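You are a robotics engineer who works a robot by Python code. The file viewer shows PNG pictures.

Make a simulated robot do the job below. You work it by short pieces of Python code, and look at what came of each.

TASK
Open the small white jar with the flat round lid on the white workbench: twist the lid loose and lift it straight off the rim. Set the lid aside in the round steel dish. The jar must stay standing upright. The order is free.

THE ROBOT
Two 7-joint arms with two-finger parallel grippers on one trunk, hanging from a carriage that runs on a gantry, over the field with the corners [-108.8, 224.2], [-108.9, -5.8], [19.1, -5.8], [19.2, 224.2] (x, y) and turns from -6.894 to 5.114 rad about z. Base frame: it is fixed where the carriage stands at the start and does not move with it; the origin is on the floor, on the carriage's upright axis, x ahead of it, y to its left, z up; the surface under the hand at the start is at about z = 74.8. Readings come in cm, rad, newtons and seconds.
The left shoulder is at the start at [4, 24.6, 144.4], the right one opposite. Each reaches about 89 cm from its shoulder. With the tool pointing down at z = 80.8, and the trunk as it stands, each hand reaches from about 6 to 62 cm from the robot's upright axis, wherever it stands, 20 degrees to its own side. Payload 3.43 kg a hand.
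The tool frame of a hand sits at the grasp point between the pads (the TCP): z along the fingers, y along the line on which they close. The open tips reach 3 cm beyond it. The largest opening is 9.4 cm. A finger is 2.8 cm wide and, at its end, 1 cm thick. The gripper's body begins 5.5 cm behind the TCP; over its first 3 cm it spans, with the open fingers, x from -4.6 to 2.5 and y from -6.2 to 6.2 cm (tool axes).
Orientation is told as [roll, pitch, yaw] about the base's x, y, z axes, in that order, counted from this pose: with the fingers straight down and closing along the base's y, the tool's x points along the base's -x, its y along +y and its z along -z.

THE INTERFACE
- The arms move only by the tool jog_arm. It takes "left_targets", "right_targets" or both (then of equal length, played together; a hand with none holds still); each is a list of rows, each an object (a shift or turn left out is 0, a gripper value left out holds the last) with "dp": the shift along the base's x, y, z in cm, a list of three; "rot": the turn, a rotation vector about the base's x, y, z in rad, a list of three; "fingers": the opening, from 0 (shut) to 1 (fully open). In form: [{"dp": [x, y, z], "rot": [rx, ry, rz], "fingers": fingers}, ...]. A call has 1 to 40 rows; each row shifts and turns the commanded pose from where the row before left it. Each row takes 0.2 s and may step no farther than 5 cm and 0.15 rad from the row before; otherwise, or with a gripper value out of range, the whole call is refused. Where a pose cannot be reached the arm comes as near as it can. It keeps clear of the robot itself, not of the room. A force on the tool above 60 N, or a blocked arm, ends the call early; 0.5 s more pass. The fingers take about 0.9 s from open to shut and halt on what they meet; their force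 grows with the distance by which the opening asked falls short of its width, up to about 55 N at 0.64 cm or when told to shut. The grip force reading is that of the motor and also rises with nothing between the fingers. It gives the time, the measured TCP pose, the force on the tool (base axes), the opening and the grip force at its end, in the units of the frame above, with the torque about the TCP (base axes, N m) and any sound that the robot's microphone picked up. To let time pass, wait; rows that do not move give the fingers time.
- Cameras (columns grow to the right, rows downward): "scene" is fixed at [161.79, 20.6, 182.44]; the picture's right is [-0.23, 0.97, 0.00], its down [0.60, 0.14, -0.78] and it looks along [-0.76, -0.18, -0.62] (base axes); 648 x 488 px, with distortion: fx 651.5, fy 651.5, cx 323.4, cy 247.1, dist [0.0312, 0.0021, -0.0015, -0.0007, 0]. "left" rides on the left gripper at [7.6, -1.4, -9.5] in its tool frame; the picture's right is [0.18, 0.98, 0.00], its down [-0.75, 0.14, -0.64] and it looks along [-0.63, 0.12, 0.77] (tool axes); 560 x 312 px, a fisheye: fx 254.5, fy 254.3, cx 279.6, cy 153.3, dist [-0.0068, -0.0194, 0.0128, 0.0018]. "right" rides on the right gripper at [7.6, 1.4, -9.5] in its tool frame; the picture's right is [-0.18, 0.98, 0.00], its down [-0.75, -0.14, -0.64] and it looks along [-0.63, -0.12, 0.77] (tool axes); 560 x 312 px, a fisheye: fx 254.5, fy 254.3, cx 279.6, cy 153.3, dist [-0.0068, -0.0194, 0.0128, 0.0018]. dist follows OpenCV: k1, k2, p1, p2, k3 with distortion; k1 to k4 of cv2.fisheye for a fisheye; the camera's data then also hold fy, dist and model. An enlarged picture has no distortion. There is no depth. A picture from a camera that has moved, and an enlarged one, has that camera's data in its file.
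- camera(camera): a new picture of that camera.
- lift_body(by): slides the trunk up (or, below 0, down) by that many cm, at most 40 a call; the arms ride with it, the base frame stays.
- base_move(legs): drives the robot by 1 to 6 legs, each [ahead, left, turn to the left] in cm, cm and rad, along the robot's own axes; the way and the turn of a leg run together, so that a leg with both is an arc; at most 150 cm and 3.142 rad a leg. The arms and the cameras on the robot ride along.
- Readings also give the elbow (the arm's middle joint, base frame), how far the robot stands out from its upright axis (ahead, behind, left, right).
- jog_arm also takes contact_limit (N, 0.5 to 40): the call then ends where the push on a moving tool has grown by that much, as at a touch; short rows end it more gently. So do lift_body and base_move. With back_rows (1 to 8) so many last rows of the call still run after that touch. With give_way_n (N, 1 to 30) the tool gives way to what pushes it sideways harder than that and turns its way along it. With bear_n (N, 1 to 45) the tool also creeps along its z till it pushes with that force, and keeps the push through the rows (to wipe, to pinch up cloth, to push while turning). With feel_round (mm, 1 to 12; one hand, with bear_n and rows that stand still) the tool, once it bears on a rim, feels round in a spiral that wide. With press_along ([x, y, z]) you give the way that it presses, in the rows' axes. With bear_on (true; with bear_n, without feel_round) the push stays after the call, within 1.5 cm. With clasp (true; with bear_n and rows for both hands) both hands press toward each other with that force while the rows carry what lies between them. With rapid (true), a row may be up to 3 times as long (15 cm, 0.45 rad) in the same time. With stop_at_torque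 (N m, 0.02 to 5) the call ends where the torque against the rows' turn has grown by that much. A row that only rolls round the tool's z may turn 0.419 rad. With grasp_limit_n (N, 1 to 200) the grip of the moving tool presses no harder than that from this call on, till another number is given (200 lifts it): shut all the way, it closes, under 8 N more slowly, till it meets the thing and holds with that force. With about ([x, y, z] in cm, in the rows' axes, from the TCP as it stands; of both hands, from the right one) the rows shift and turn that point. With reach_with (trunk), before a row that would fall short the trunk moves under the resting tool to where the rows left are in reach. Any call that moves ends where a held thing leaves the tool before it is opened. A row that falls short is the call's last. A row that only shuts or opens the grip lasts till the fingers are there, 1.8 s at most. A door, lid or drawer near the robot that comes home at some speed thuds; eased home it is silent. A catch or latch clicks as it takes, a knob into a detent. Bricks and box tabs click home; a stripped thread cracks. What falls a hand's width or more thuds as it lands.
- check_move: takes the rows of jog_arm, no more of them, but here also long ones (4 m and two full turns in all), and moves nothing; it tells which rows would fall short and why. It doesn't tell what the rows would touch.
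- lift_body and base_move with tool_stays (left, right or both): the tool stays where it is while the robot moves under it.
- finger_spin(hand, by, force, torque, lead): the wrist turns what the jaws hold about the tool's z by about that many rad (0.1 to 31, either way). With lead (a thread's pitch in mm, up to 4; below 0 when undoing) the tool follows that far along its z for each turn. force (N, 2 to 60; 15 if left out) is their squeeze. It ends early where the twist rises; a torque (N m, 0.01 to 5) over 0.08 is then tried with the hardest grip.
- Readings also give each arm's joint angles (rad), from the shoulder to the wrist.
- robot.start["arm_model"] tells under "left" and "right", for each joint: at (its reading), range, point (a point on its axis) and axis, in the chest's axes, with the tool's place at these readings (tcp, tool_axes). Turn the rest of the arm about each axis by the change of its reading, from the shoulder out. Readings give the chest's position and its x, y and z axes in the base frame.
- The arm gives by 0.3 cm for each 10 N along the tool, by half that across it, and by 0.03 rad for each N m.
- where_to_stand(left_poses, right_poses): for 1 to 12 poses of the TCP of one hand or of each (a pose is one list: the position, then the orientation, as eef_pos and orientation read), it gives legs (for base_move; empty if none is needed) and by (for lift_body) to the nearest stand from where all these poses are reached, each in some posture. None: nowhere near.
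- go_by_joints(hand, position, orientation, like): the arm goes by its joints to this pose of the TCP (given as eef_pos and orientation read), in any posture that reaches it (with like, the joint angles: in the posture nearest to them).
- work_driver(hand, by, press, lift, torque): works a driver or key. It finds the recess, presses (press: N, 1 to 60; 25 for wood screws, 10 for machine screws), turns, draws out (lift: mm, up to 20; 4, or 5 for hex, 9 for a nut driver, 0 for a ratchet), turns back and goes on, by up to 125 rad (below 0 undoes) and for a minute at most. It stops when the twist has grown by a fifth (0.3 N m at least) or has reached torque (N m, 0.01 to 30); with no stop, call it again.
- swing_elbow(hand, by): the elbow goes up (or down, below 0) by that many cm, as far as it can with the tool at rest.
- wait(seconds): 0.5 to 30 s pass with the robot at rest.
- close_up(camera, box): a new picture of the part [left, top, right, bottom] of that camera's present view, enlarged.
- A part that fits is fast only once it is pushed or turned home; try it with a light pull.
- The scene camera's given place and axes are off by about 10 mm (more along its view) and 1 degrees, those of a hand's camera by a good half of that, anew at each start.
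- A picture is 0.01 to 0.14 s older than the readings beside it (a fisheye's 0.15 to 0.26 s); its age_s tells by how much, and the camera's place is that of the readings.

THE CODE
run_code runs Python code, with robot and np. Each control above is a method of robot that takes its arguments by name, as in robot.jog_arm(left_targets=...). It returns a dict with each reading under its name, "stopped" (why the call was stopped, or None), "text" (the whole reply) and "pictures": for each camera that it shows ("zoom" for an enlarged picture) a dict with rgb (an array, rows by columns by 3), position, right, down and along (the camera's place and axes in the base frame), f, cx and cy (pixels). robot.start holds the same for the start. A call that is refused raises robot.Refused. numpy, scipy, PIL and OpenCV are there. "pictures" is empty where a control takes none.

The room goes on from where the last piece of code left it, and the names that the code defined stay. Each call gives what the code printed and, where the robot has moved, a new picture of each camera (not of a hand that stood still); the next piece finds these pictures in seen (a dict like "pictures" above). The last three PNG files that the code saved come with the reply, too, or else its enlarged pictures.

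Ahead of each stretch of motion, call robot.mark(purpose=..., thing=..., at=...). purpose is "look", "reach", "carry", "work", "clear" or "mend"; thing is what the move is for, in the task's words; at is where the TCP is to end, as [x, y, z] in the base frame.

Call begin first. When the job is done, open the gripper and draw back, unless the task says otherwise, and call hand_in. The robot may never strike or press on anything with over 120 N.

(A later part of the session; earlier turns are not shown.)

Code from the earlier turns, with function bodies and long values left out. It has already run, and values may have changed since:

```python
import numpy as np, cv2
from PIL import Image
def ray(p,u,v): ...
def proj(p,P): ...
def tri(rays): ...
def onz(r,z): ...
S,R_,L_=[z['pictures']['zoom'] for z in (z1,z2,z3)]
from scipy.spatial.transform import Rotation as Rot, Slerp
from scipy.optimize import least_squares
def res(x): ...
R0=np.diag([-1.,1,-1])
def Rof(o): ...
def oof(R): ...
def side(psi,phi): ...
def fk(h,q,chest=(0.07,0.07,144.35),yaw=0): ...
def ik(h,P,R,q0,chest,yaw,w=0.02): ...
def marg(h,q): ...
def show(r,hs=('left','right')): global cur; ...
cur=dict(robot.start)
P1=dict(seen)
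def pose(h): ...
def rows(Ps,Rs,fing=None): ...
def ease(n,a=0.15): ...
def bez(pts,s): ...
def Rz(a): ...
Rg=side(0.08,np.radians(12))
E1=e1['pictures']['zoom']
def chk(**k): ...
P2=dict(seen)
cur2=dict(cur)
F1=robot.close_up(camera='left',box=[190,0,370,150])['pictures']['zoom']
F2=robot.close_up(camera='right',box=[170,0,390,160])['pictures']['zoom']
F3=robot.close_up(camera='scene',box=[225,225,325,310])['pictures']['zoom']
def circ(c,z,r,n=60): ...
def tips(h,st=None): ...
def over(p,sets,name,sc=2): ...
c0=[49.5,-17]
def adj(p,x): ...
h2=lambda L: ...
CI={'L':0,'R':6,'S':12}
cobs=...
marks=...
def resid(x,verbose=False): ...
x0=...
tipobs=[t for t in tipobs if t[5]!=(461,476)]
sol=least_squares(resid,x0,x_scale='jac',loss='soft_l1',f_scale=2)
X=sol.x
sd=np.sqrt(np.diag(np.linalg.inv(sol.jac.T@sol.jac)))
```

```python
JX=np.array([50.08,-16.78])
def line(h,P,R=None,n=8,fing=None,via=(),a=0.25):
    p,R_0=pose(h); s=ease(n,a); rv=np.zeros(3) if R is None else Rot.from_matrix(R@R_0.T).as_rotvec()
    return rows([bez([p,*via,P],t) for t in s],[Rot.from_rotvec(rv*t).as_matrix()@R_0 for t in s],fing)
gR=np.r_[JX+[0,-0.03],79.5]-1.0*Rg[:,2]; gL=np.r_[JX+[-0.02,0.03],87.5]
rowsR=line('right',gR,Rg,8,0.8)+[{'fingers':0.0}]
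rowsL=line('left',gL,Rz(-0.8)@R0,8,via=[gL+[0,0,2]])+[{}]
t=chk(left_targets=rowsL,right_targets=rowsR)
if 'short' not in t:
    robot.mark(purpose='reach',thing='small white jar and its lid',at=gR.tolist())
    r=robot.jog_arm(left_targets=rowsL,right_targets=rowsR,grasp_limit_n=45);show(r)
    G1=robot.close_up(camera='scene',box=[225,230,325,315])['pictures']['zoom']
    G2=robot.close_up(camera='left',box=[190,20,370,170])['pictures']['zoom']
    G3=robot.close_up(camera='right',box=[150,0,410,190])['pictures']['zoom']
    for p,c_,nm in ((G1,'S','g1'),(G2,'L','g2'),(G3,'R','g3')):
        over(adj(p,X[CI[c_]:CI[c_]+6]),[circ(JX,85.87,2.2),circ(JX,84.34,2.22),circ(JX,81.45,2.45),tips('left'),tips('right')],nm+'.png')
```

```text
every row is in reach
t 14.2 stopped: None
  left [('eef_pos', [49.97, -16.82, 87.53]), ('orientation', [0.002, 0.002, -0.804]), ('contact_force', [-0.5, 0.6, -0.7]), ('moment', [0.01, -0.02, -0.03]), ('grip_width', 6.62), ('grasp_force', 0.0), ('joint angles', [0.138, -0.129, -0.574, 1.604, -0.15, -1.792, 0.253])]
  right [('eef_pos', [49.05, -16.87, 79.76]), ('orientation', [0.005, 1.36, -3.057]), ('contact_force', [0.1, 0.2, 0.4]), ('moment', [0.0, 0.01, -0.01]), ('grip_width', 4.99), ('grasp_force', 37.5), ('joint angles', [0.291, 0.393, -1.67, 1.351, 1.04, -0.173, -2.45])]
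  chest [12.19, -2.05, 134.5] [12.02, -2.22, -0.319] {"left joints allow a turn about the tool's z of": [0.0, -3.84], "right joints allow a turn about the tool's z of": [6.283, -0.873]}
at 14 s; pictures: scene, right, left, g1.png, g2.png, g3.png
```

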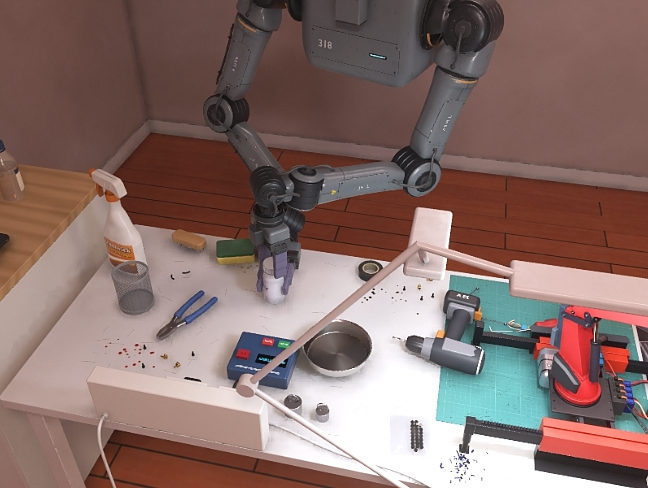

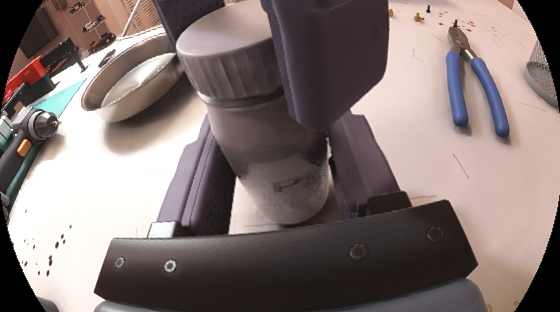

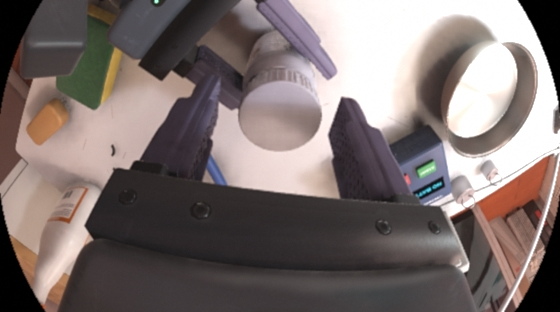

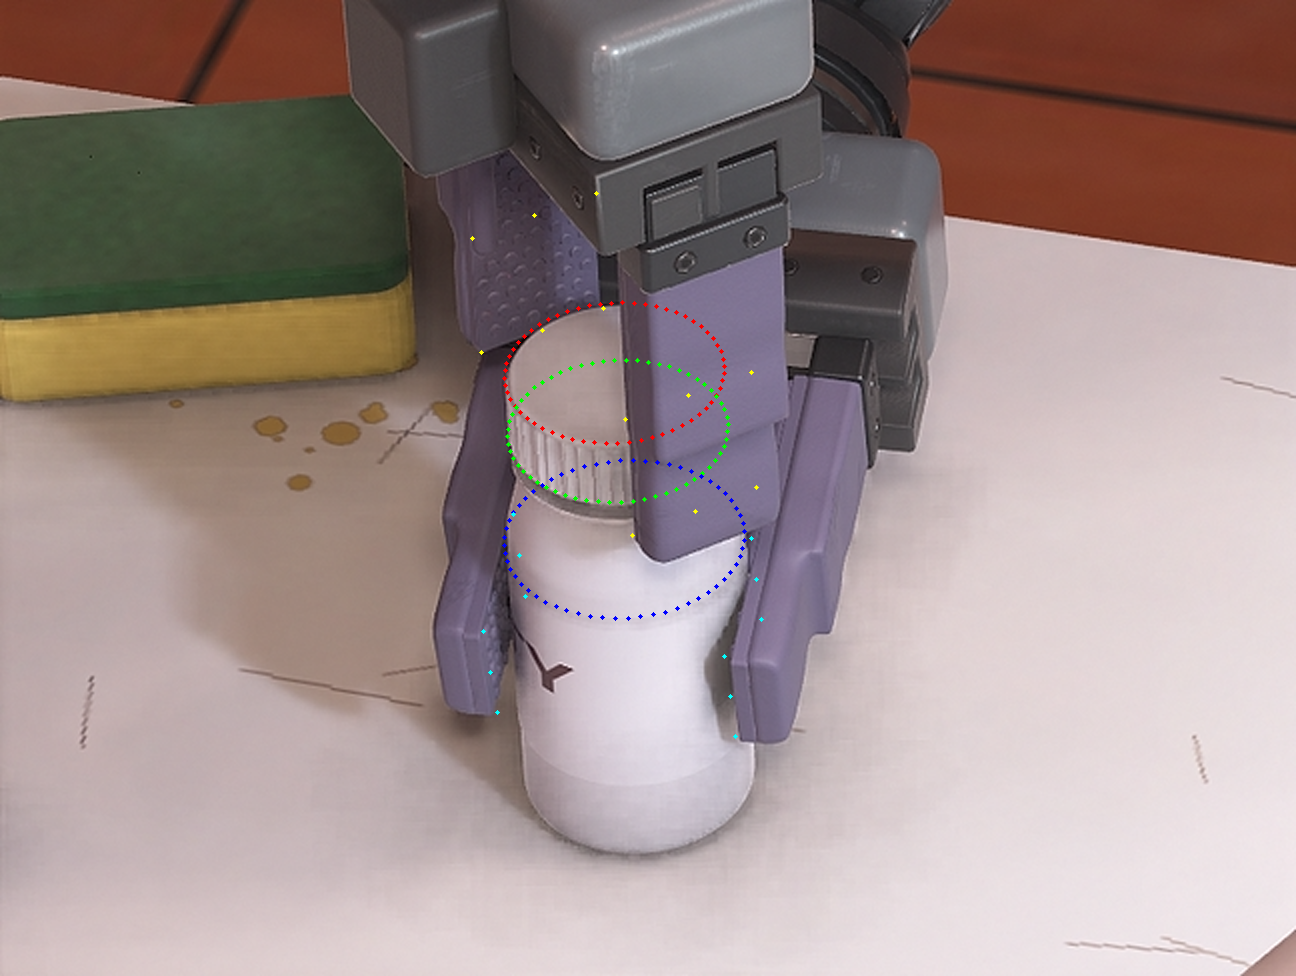

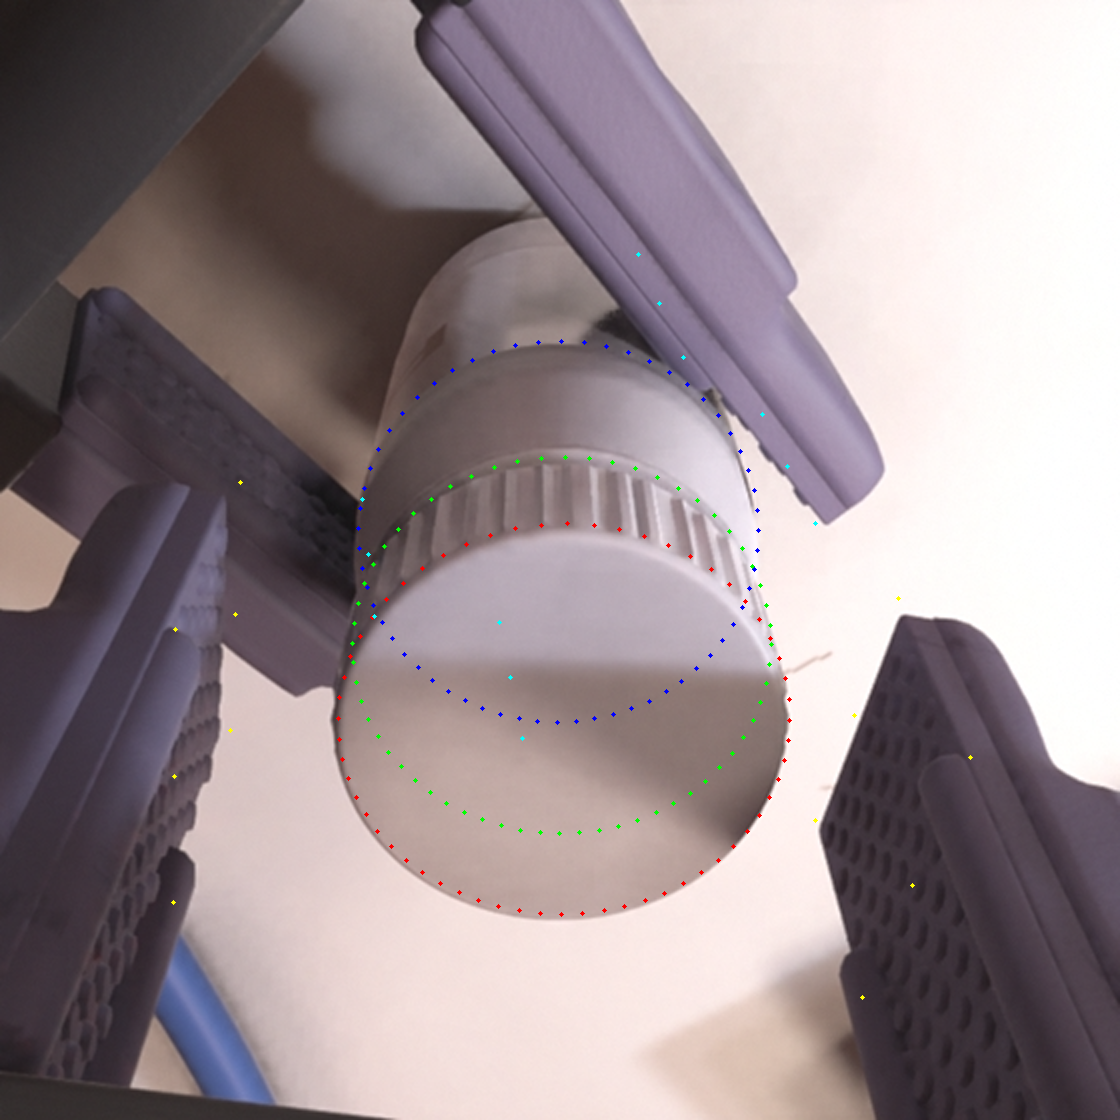

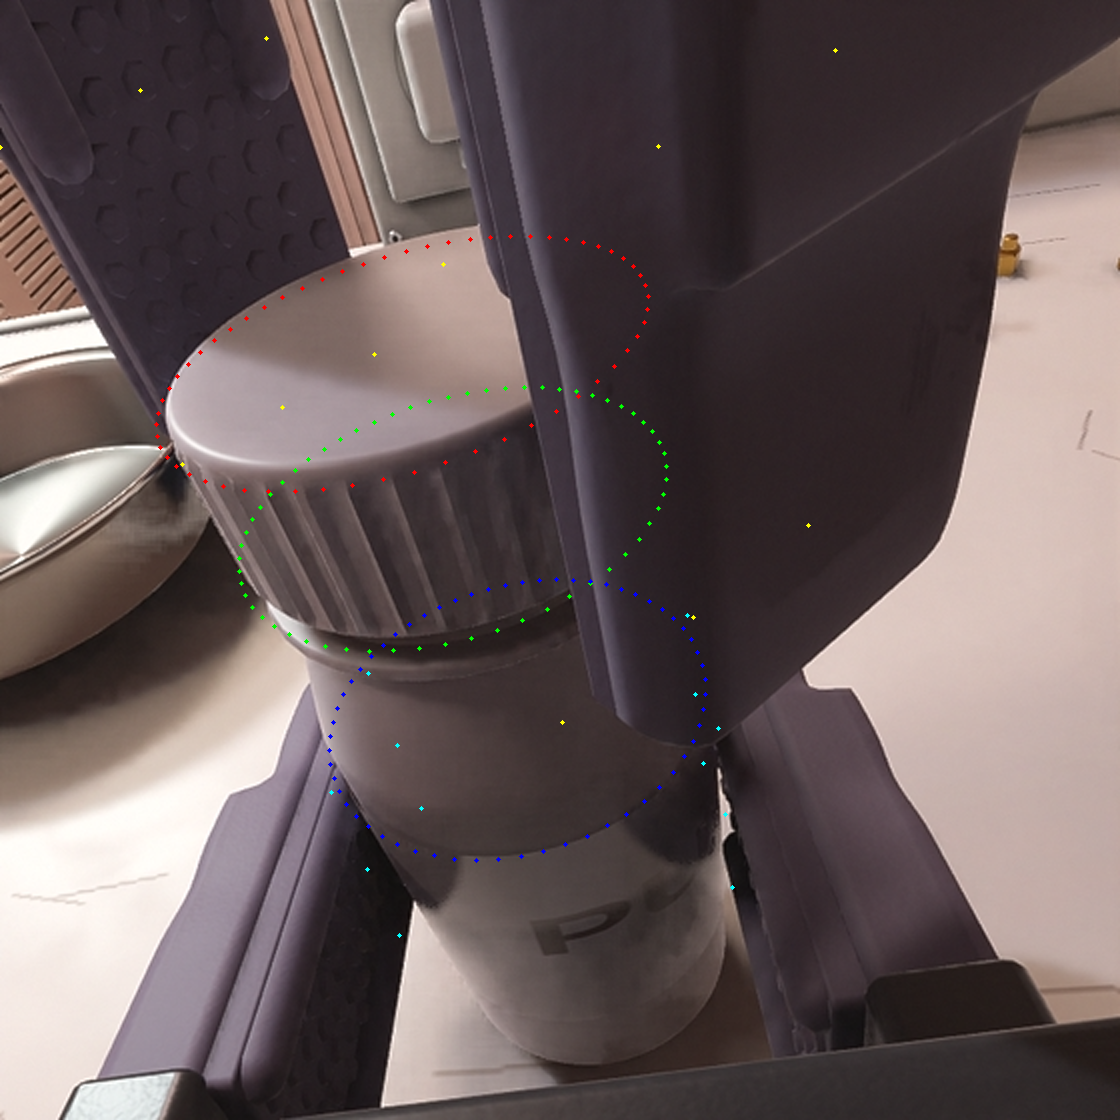

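```python
chk(left_targets=[{'fingers':0.47}]+[{'rot':[0,0,0.15]}]*22)
robot.mark(purpose='work',thing='lid of the small white jar',at=[50.1,-16.83,87.55])
r=robot.jog_arm(left_targets=[{'dp':[0.1,-0.02,0],'fingers':0.0}],grasp_limit_n=45);show(r)
r=robot.jog_arm(left_targets=[{'rot':[0,0,a_],'dp':[0,0,a_*0.3/6.283]} for a_ in (0.06,0.1,0.12,0.12)]);show(r)
print(r['text'])
G1=robot.close_up(camera='scene',box=[225,230,325,315])['pictures']['zoom']
G2=robot.close_up(camera='left',box=[190,20,370,170])['pictures']['zoom']
G3=robot.close_up(camera='right',box=[150,0,410,190])['pictures']['zoom']
```

```text
every row is in reach
t 15.4 stopped: None
  left [('eef_pos', [50.11, -16.79, 87.52]), ('orientation', [0.003, 0.001, -0.802]), ('contact_force', [1.2, -0.3, 0.3]), ('moment', [0.0, -0.03, 0.0]), ('grip_width', 4.34), ('grasp_force', 41.3), ('joint angles', [0.14, -0.131, -0.572, 1.602, -0.15, -1.792, 0.253])]
  right [('eef_pos', [49.03, -16.9, 79.77]), ('orientation', [0.001, 1.36, -3.061]), ('contact_force', [-0.1, -0.3, 0.4]), ('moment', [0.0, -0.01, 0.01]), ('grip_width', 5.01), ('grasp_force', 43.8), ('joint angles', [0.29, 0.393, -1.67, 1.351, 1.042, -0.173, -2.45])]
  chest [12.2, -2.05, 134.5] [12.02, -2.22, -0.319] {"left joints allow a turn about the tool's z of": [0.0, -3.84]}
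t 16.7 stopped: None
  left [('eef_pos', [50.3, -16.72, 87.56]), ('orientation', [0.004, -0.007, -0.425]), ('contact_force', [5.5, 2.7, 2.9]), ('moment', [0.09, -0.28, -0.78]), ('grip_width', 4.29), ('grasp_force', 40.4), ('joint angles', [0.157, -0.103, -0.63, 1.604, 0.012, -1.789, 0.524])]
  right [('eef_pos', [48.86, -16.96, 79.81]), ('orientation', [-0.021, 1.361, -3.06]), ('contact_force', [-6.7, -2.1, 2.6]), ('moment', [0.08, -0.09, 0.71]), ('grip_width', 4.73), ('grasp_force', 41.2), ('joint angles', [0.295, 0.408, -1.679, 1.36, 1.03, -0.157, -2.44])]
  chest [12.2, -2.05, 134.5] [12.02, -2.22, -0.319] {"left joints allow a turn about the tool's z of": [0.524, -3.316]}
time_s: 16.7
left_eef_pos: [50.3, -16.72, 87.56]
left_orientation: [0.004, -0.007, -0.425]
left_contact_force: [5.5, 2.7, 2.9]
left_moment: [0.09, -0.28, -0.78]
left_grip_width: 4.29
left_grasp_force: 40.4
left_joint angles: [0.157, -0.103, -0.63, 1.604, 0.012, -1.789, 0.524]
left_elbow: [29.58, 12.33, 101.86]
right_eef_pos: [48.86, -16.96, 79.81]
right_orientation: [-0.021, 1.361, -3.06]
right_contact_force: [-6.7, -2.1, 2.6]
right_moment: [0.08, -0.09, 0.71]
right_grip_width: 4.73
right_grasp_force: 41.2
right_joint angles: [0.295, 0.408, -1.679, 1.36, 1.03, -0.157, -2.44]
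right_elbow: [13.55, -39.67, 103.59]
left joints allow a turn about the tool's z of: [0.524, -3.316]
trunk travel left (down, up): [-49.7, 28.4]
robot x, y, heading: [12.02, -2.22, -0.319]
stands out: [46.1, 9.4, 30.9, 42.6]
chest position: [12.2, -2.05, 134.5]
chest axes: [[0.9484, -0.3171, 0.0001], [0.3171, 0.9484, 0.0], [-0.0001, 0.0, 1.0]]
at 17 s; pictures: scene, left, 046_zoom.png, 047_zoom.png, 048_zoom.png
```

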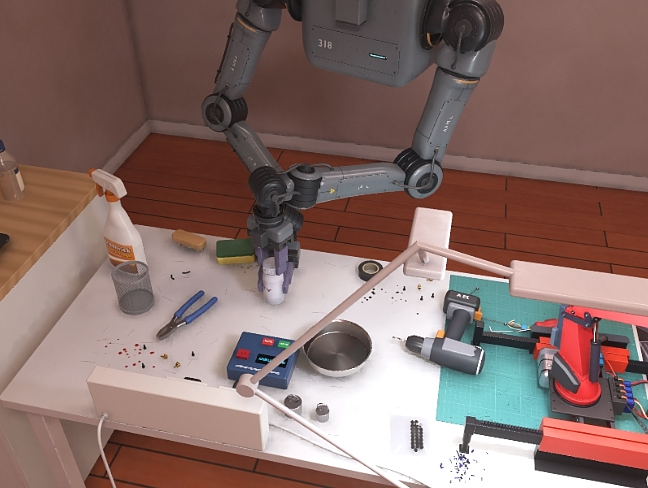

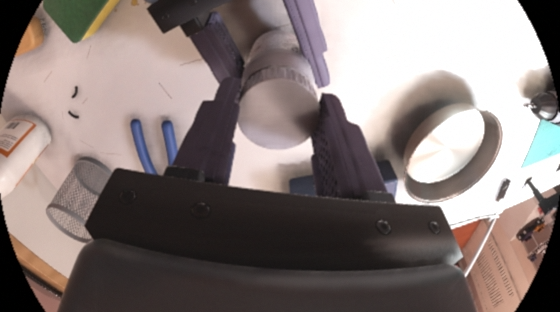

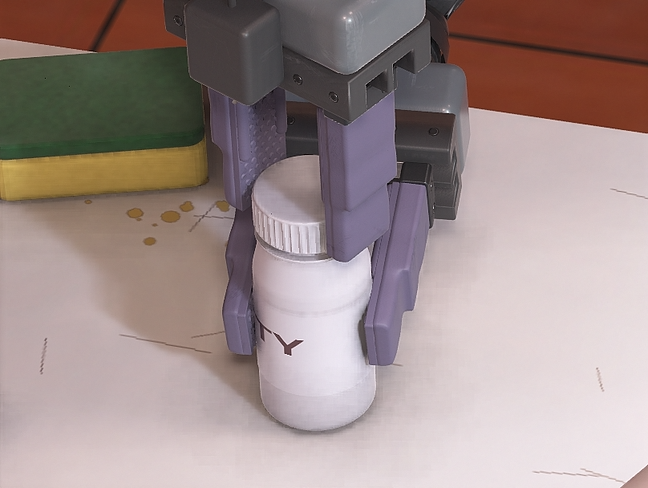

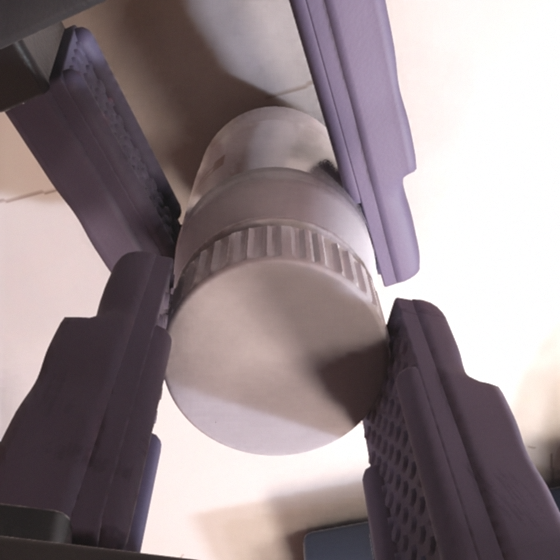

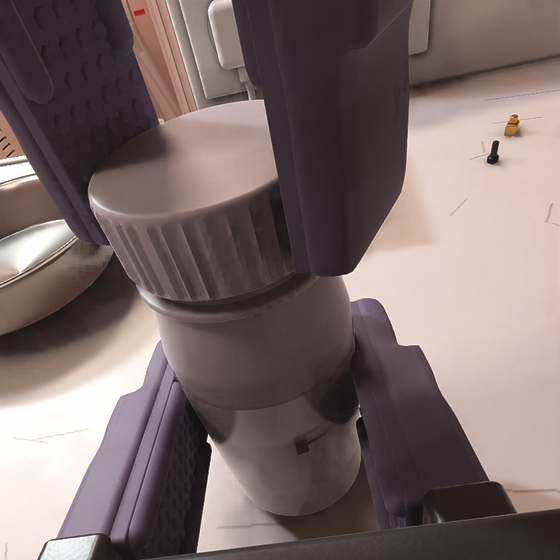

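```python
def A(p,c_): return adj(p,X[CI[c_]:CI[c_]+6])
def fitc(obs,z,rad,freez=False):
    def f(x):
        r=[]
        for p,pts in obs:
            for uv in pts:
                o,d_=ray(p,*uv);P=onz((o,d_),x[2]);v=P[:2]-x[:2];n_=np.linalg.norm(v);v/=n_
                r.append((n_-rad)*abs(d_[2])/np.hypot(d_[2],d_[:2]@v))
        return r+[(x[2]-z)*(0.01 if freez else 10)]
    s_=least_squares(f,[*JX,z]);return s_.x,np.abs(s_.fun).max()
print('lid L',fitc([(A(G2,'L'),[(166,350),(180,400),(220,440),(275,455),(330,442),(370,405),(387,350),(278,258),(220,273),(340,276)])],85.87,2.2))
print('lid R',fitc([(A(G3,'R'),[(89,185),(110,150),(160,122),(220,102),(130,214),(190,208),(250,190)])],85.87,2.2))
for p,c_,nm in ((G1,'S','g1'),(G2,'L','g2'),(G3,'R','g3')):
    over(A(p,c_),[circ(JX,85.87,2.2),circ(JX,84.34,2.22),circ(JX,81.45,2.45),circ(JX,75.1,2.3)],nm+'.png')
```

```text
lid L (array([ 50.241, -16.685,  85.87 ]), np.float64(0.061858893962091765))
lid R (array([ 50.703, -16.601,  85.87 ]), np.float64(0.04391016238608822))
at 17 s; pictures: g1.png, g2.png, g3.png
```

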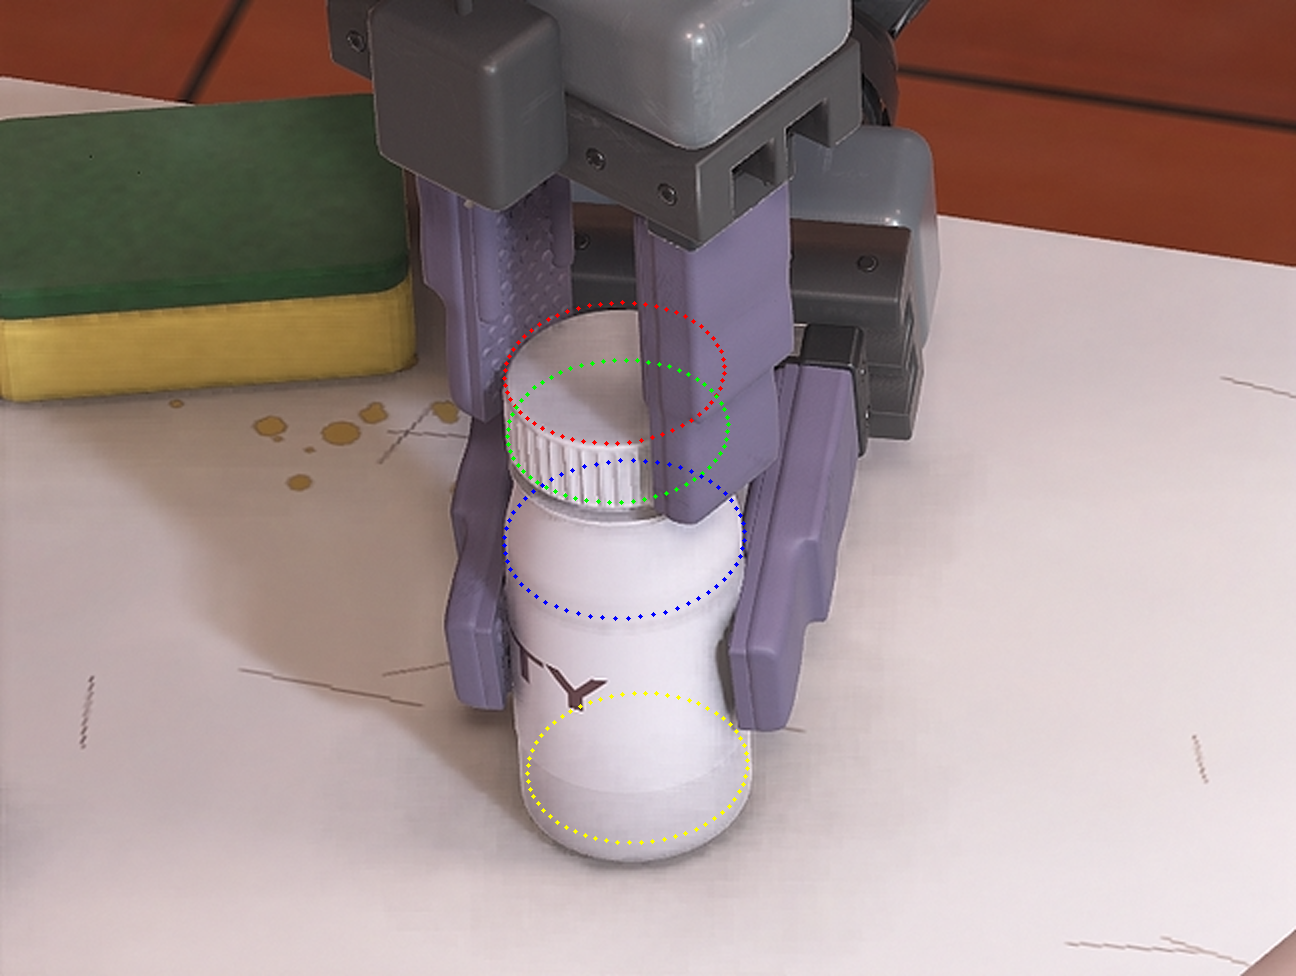

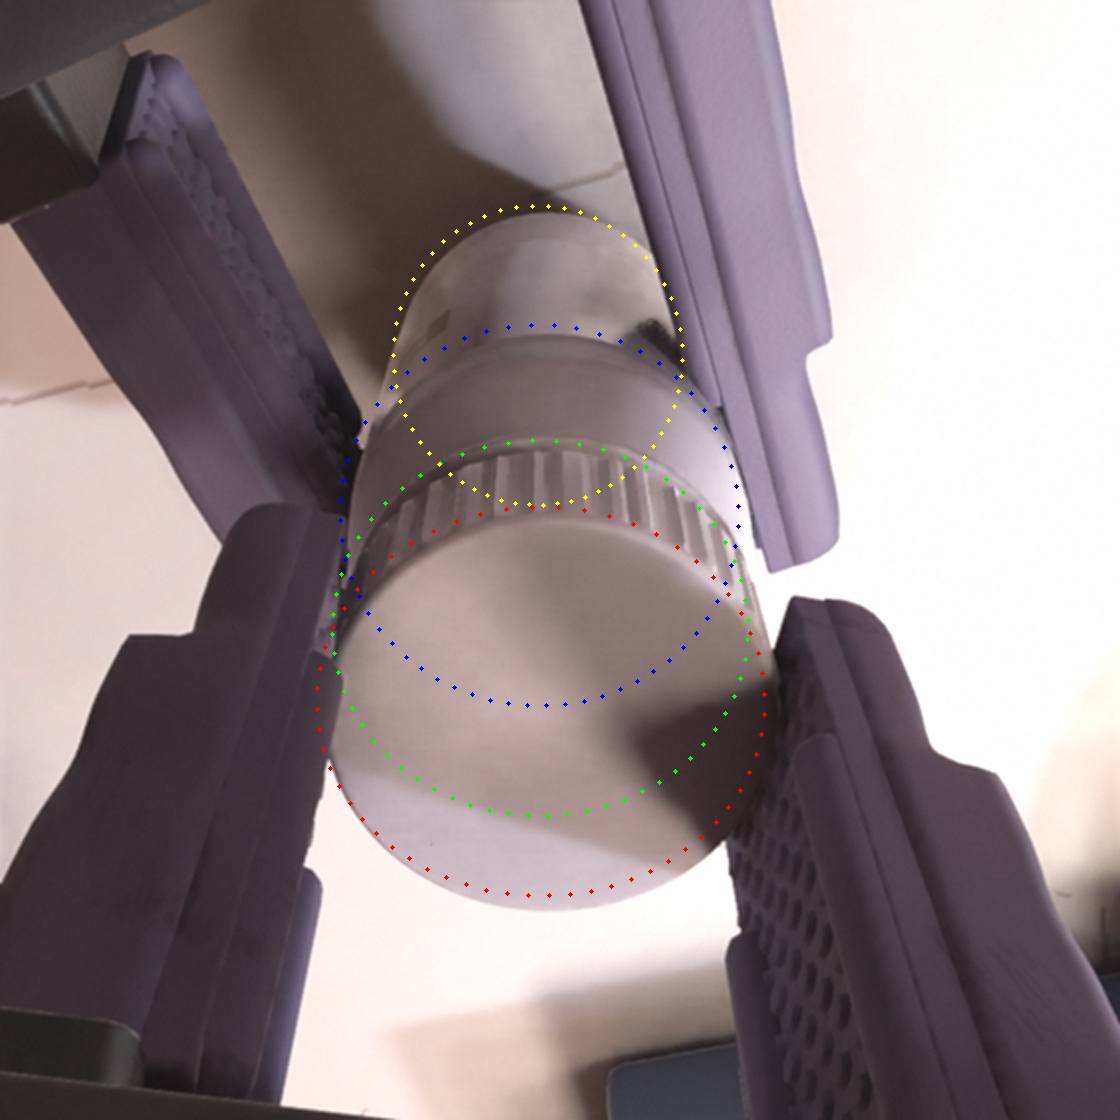

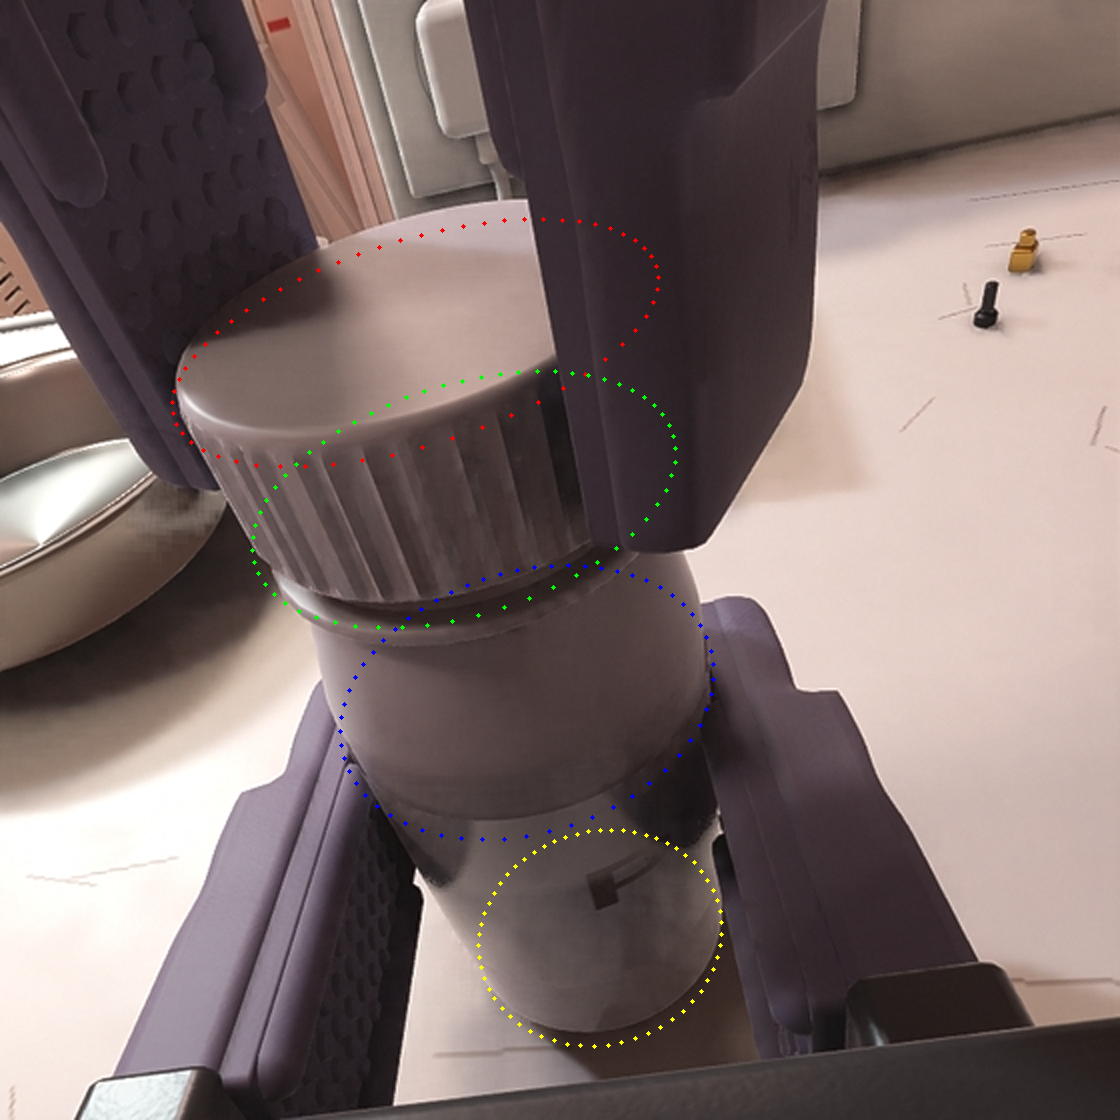

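```python
def views(sc=True):
    global G1,G2,G3
    G1=robot.close_up(camera='scene',box=[225,230,325,315])['pictures']['zoom']
    G2=robot.close_up(camera='left',box=[190,20,370,170])['pictures']['zoom']
    G3=robot.close_up(camera='right',box=[150,0,410,190])['pictures']['zoom']
r=robot.jog_arm(left_targets=[{'fingers':0.0}],right_targets=[{'fingers':0.0}],grasp_limit_n=200);show(r)
r=robot.jog_arm(left_targets=[{'rot':[0,0,a_],'dp':[0,0,a_*0.3/6.283]} for a_ in (0.06,0.08,0.08,0.08)]);show(r)
views()
```

```text
t 17.3 stopped: None
  left [('eef_pos', [50.3, -16.73, 87.56]), ('orientation', [0.004, -0.007, -0.422]), ('contact_force', [5.4, 1.2, 2.1]), ('moment', [0.15, -0.23, -0.78]), ('grip_width', 4.29), ('grasp_force', 54.2), ('joint angles', [0.157, -0.103, -0.632, 1.604, 0.014, -1.789, 0.525])]
  right [('eef_pos', [48.86, -16.97, 79.81]), ('orientation', [-0.025, 1.361, -3.062]), ('contact_force', [-5.2, -2.1, 2.3]), ('moment', [0.07, -0.08, 0.73]), ('grip_width', 4.69), ('grasp_force', 53.8), ('joint angles', [0.295, 0.407, -1.677, 1.36, 1.031, -0.157, -2.44])]
  chest [12.21, -2.05, 134.5] [12.02, -2.22, -0.319] {'left_mean force': [4.88, 2.41, 2.14], 'right_mean force': [-5.19, -1.79, 2.95], "left joints allow a turn about the tool's z of": [0.524, -3.316], "right joints allow a turn about the tool's z of": [6.283, -0.873]}
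t 18.4 stopped: None
  left [('eef_pos', [50.3, -16.72, 87.58]), ('orientation', [0.002, -0.01, -0.114]), ('contact_force', [5.3, 2.2, 3.4]), ('moment', [0.04, -0.19, -0.25]), ('grip_width', 4.29), ('grasp_force', 54.6), ('joint angles', [0.171, -0.086, -0.677, 1.604, 0.147, -1.789, 0.747])]
  right [('eef_pos', [48.85, -16.97, 79.81]), ('orientation', [-0.026, 1.364, -3.081]), ('contact_force', [-5.1, -1.9, 1.3]), ('moment', [0.06, -0.1, 0.22]), ('grip_width', 4.69), ('grasp_force', 54.2), ('joint angles', [0.288, 0.4, -1.674, 1.353, 1.042, -0.162, -2.443])]
  chest [12.2, -2.05, 134.5] [12.02, -2.22, -0.319] {"left joints allow a turn about the tool's z of": [0.698, -2.967]}
at 18 s; pictures: scene, left, 052_zoom.png, 053_zoom.png, 054_zoom.png
```

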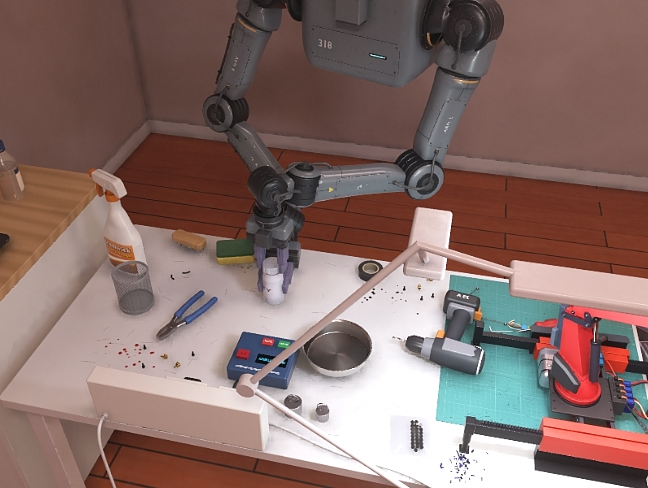

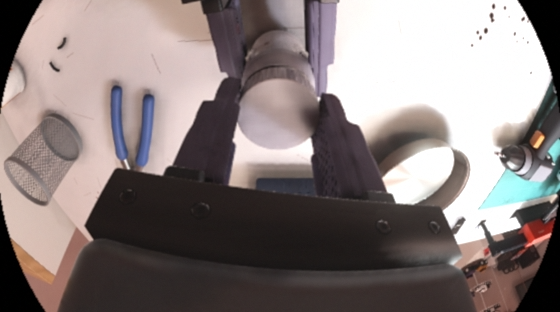

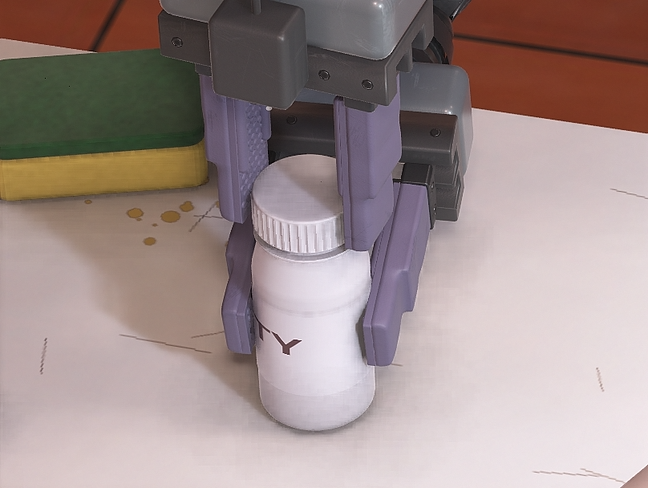

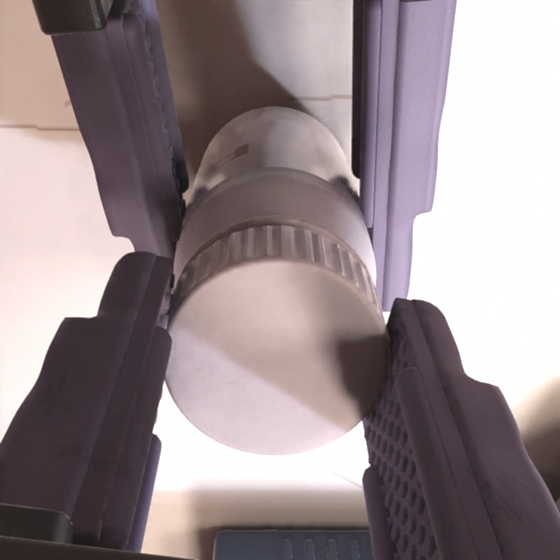

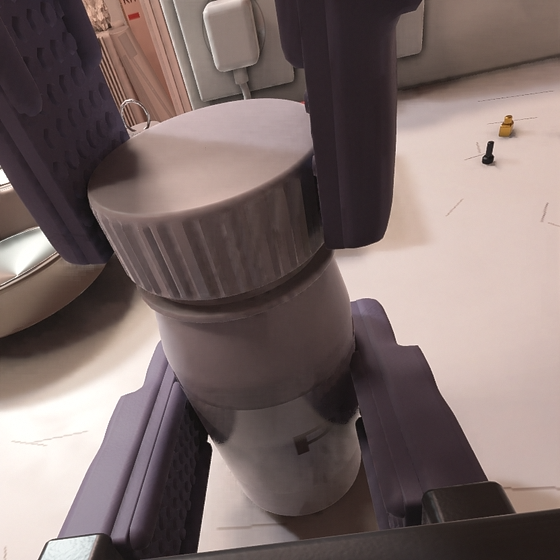

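```python
def turnrows(by,n,pitch=0.3,extra=(0,0,0)):
    s=np.diff(ease(n,0.15)); out=[]
    for i,f in enumerate(s):
        dp=np.array([0,0,by*f*pitch/6.283])+(np.array(extra)/3 if i<3 else 0)
        out.append({'rot':[0,0,float(by*f)],'dp':dp.tolist()})
    return out
rw=turnrows(2.5,19,0.3,(0.25,0.08,0.04)); print(max(x['rot'][2] for x in rw))
t=chk(left_targets=rw)
if 'short' not in t:
    r=robot.jog_arm(left_targets=rw);show(r);views()
```

```text
0.14918341708542726
    every row is in reach
t 22.5 stopped: None
  left [('eef_pos', [50.32, -16.77, 87.77]), ('orientation', [-0.01, 0.01, 2.398]), ('contact_force', [1.7, 1.5, 0.4]), ('moment', [0.08, -0.28, -0.07]), ('grip_width', 4.29), ('grasp_force', 54.1), ('joint angles', [0.379, -0.03, -1.03, 1.475, 1.178, -1.89, 2.562])]
  right [('eef_pos', [49.09, -16.83, 79.89]), ('orientation', [-0.019, 1.357, -3.083]), ('contact_force', [-1.9, -1.6, 0.9]), ('moment', [-0.01, 0.18, 0.04]), ('grip_width', 4.69), ('grasp_force', 54.2), ('joint angles', [0.288, 0.394, -1.669, 1.354, 1.04, -0.176, -2.447])]
  chest [12.2, -2.06, 134.5] [12.02, -2.22, -0.319] {"left joints allow a turn about the tool's z of": [3.142, -0.524]}
at 22 s; pictures: scene, left, 058_zoom.png, 059_zoom.png, 060_zoom.png
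```

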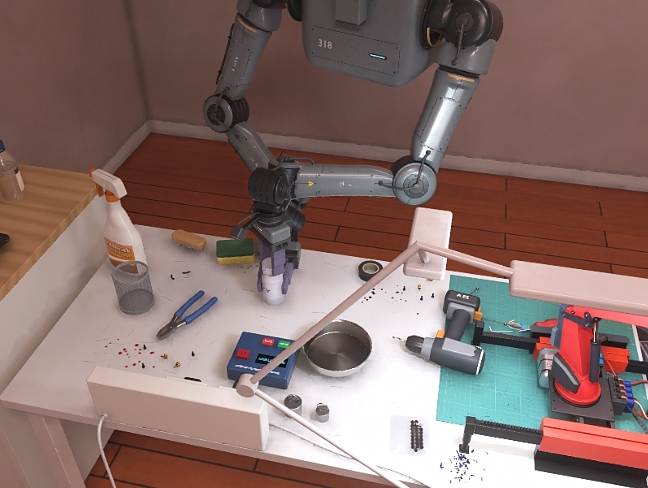

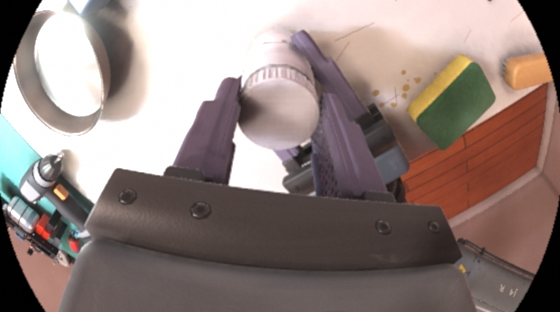

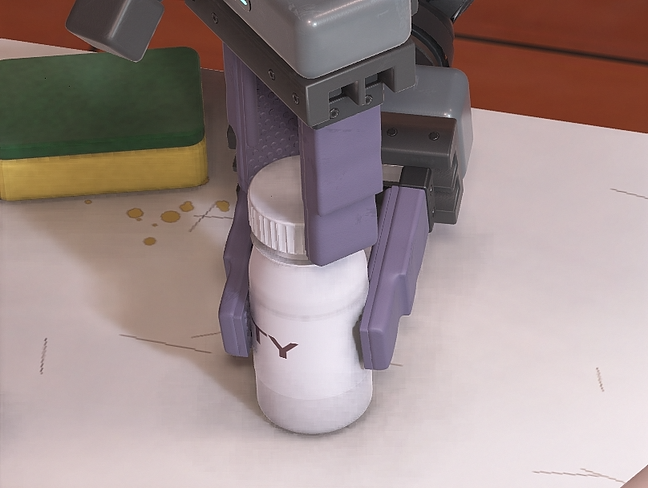

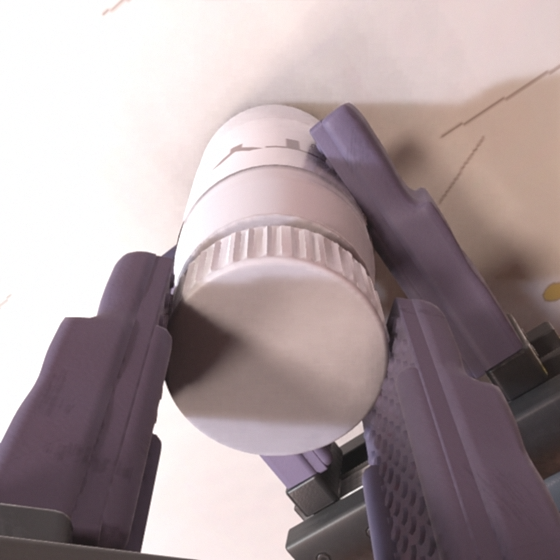

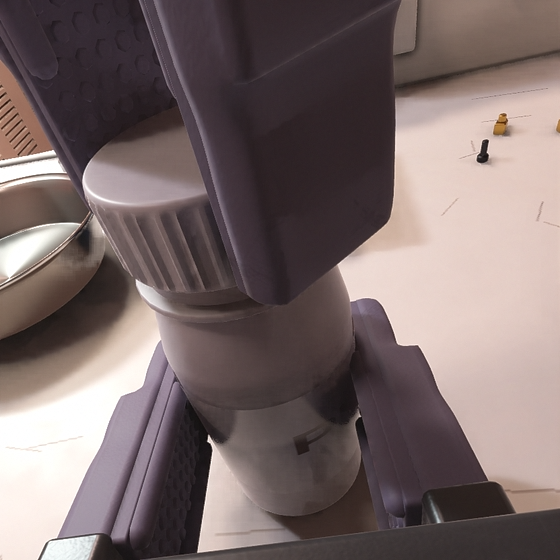

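```python
r=robot.jog_arm(left_targets=[{'dp':[0,0,0.25],'rot':[0,0,0.1]},{},{}]);show(r)
fz=r.get('left_mean force',r['left_contact_force'])[2]
if fz<-2:
    robot.mark(purpose='work',thing='lid of the small white jar',at=[50.45,-16.72,87.72])
    p,R=pose('left')
    back=np.diff(ease(10,0.15))*-3.2
    rw=[{'fingers':0.57,'dp':[0,0,-0.25]},{},{}]+[{'rot':[0,0,float(a_)]} for a_ in back]
    t=chk(left_targets=rw)
```

```text
t 23.1 stopped: None
  left [('eef_pos', [50.37, -16.62, 87.97]), ('orientation', [-0.009, 0.01, 2.497]), ('contact_force', [1.1, 0.0, -3.4]), ('moment', [0.01, -0.3, 0.0]), ('grip_width', 4.29), ('grasp_force', 53.5), ('joint angles', [0.393, -0.026, -1.045, 1.468, 1.211, -1.904, 2.642])]
  right [('eef_pos', [49.04, -16.87, 79.88]), ('orientation', [-0.025, 1.357, -3.088]), ('contact_force', [-0.9, -0.1, 2.8]), ('moment', [0.01, 0.18, 0.04]), ('grip_width', 4.69), ('grasp_force', 54.2), ('joint angles', [0.29, 0.394, -1.667, 1.354, 1.04, -0.176, -2.447])]
  chest [12.18, -2.05, 134.5] [12.02, -2.22, -0.319] {'left_mean force': [1.0, 0.89, -3.63], 'right_mean force': [-0.69, -1.23, 1.79], "left joints allow a turn about the tool's z of": [3.316, -0.524]}
    every row is in reach
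at 23 s; pictures: scene, left
```

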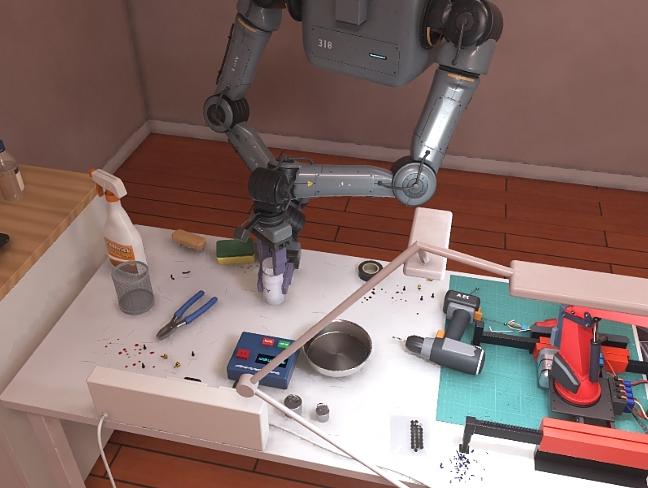

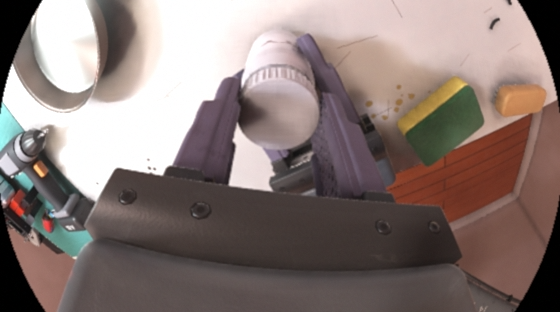

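```python
back=np.diff(ease(10,0.15))*-3.1
rw=[{'dp':[0,0,-0.22]},{'fingers':0.6}]+[{'rot':[0,0,float(a_)]} for a_ in back]
r=robot.jog_arm(left_targets=rw);show(r);views()
p,R=pose('left')
for pp,c_,nm in ((G1,'S','g1'),(G2,'L','g2'),(G3,'R','g3')):
    over(A(pp,c_),[circ(p,86.02,2.2),circ(p,84.49,2.22)],nm+'.png')
```

```text
t 26.1 stopped: None
  left [('eef_pos', [50.28, -16.72, 87.84]), ('orientation', [0.003, -0.001, -0.599]), ('contact_force', [-0.1, -0.2, -0.1]), ('moment', [0.0, -0.04, -0.02]), ('grip_width', 5.69), ('grasp_force', 0.1), ('joint angles', [0.152, -0.117, -0.602, 1.604, -0.049, -1.796, 0.382])]
  right [('eef_pos', [49.23, -16.82, 79.81]), ('orientation', [-0.019, 1.362, -3.084]), ('contact_force', [0.1, -0.2, 0.4]), ('moment', [-0.02, 0.01, 0.01]), ('grip_width', 4.69), ('grasp_force', 53.7), ('joint angles', [0.288, 0.389, -1.667, 1.347, 1.044, -0.171, -2.447])]
  chest [12.19, -2.05, 134.5] [12.02, -2.22, -0.319] {"left joints allow a turn about the tool's z of": [0.175, -3.491]}
at 26 s; pictures: scene, left, g1.png, g2.png, g3.png
```

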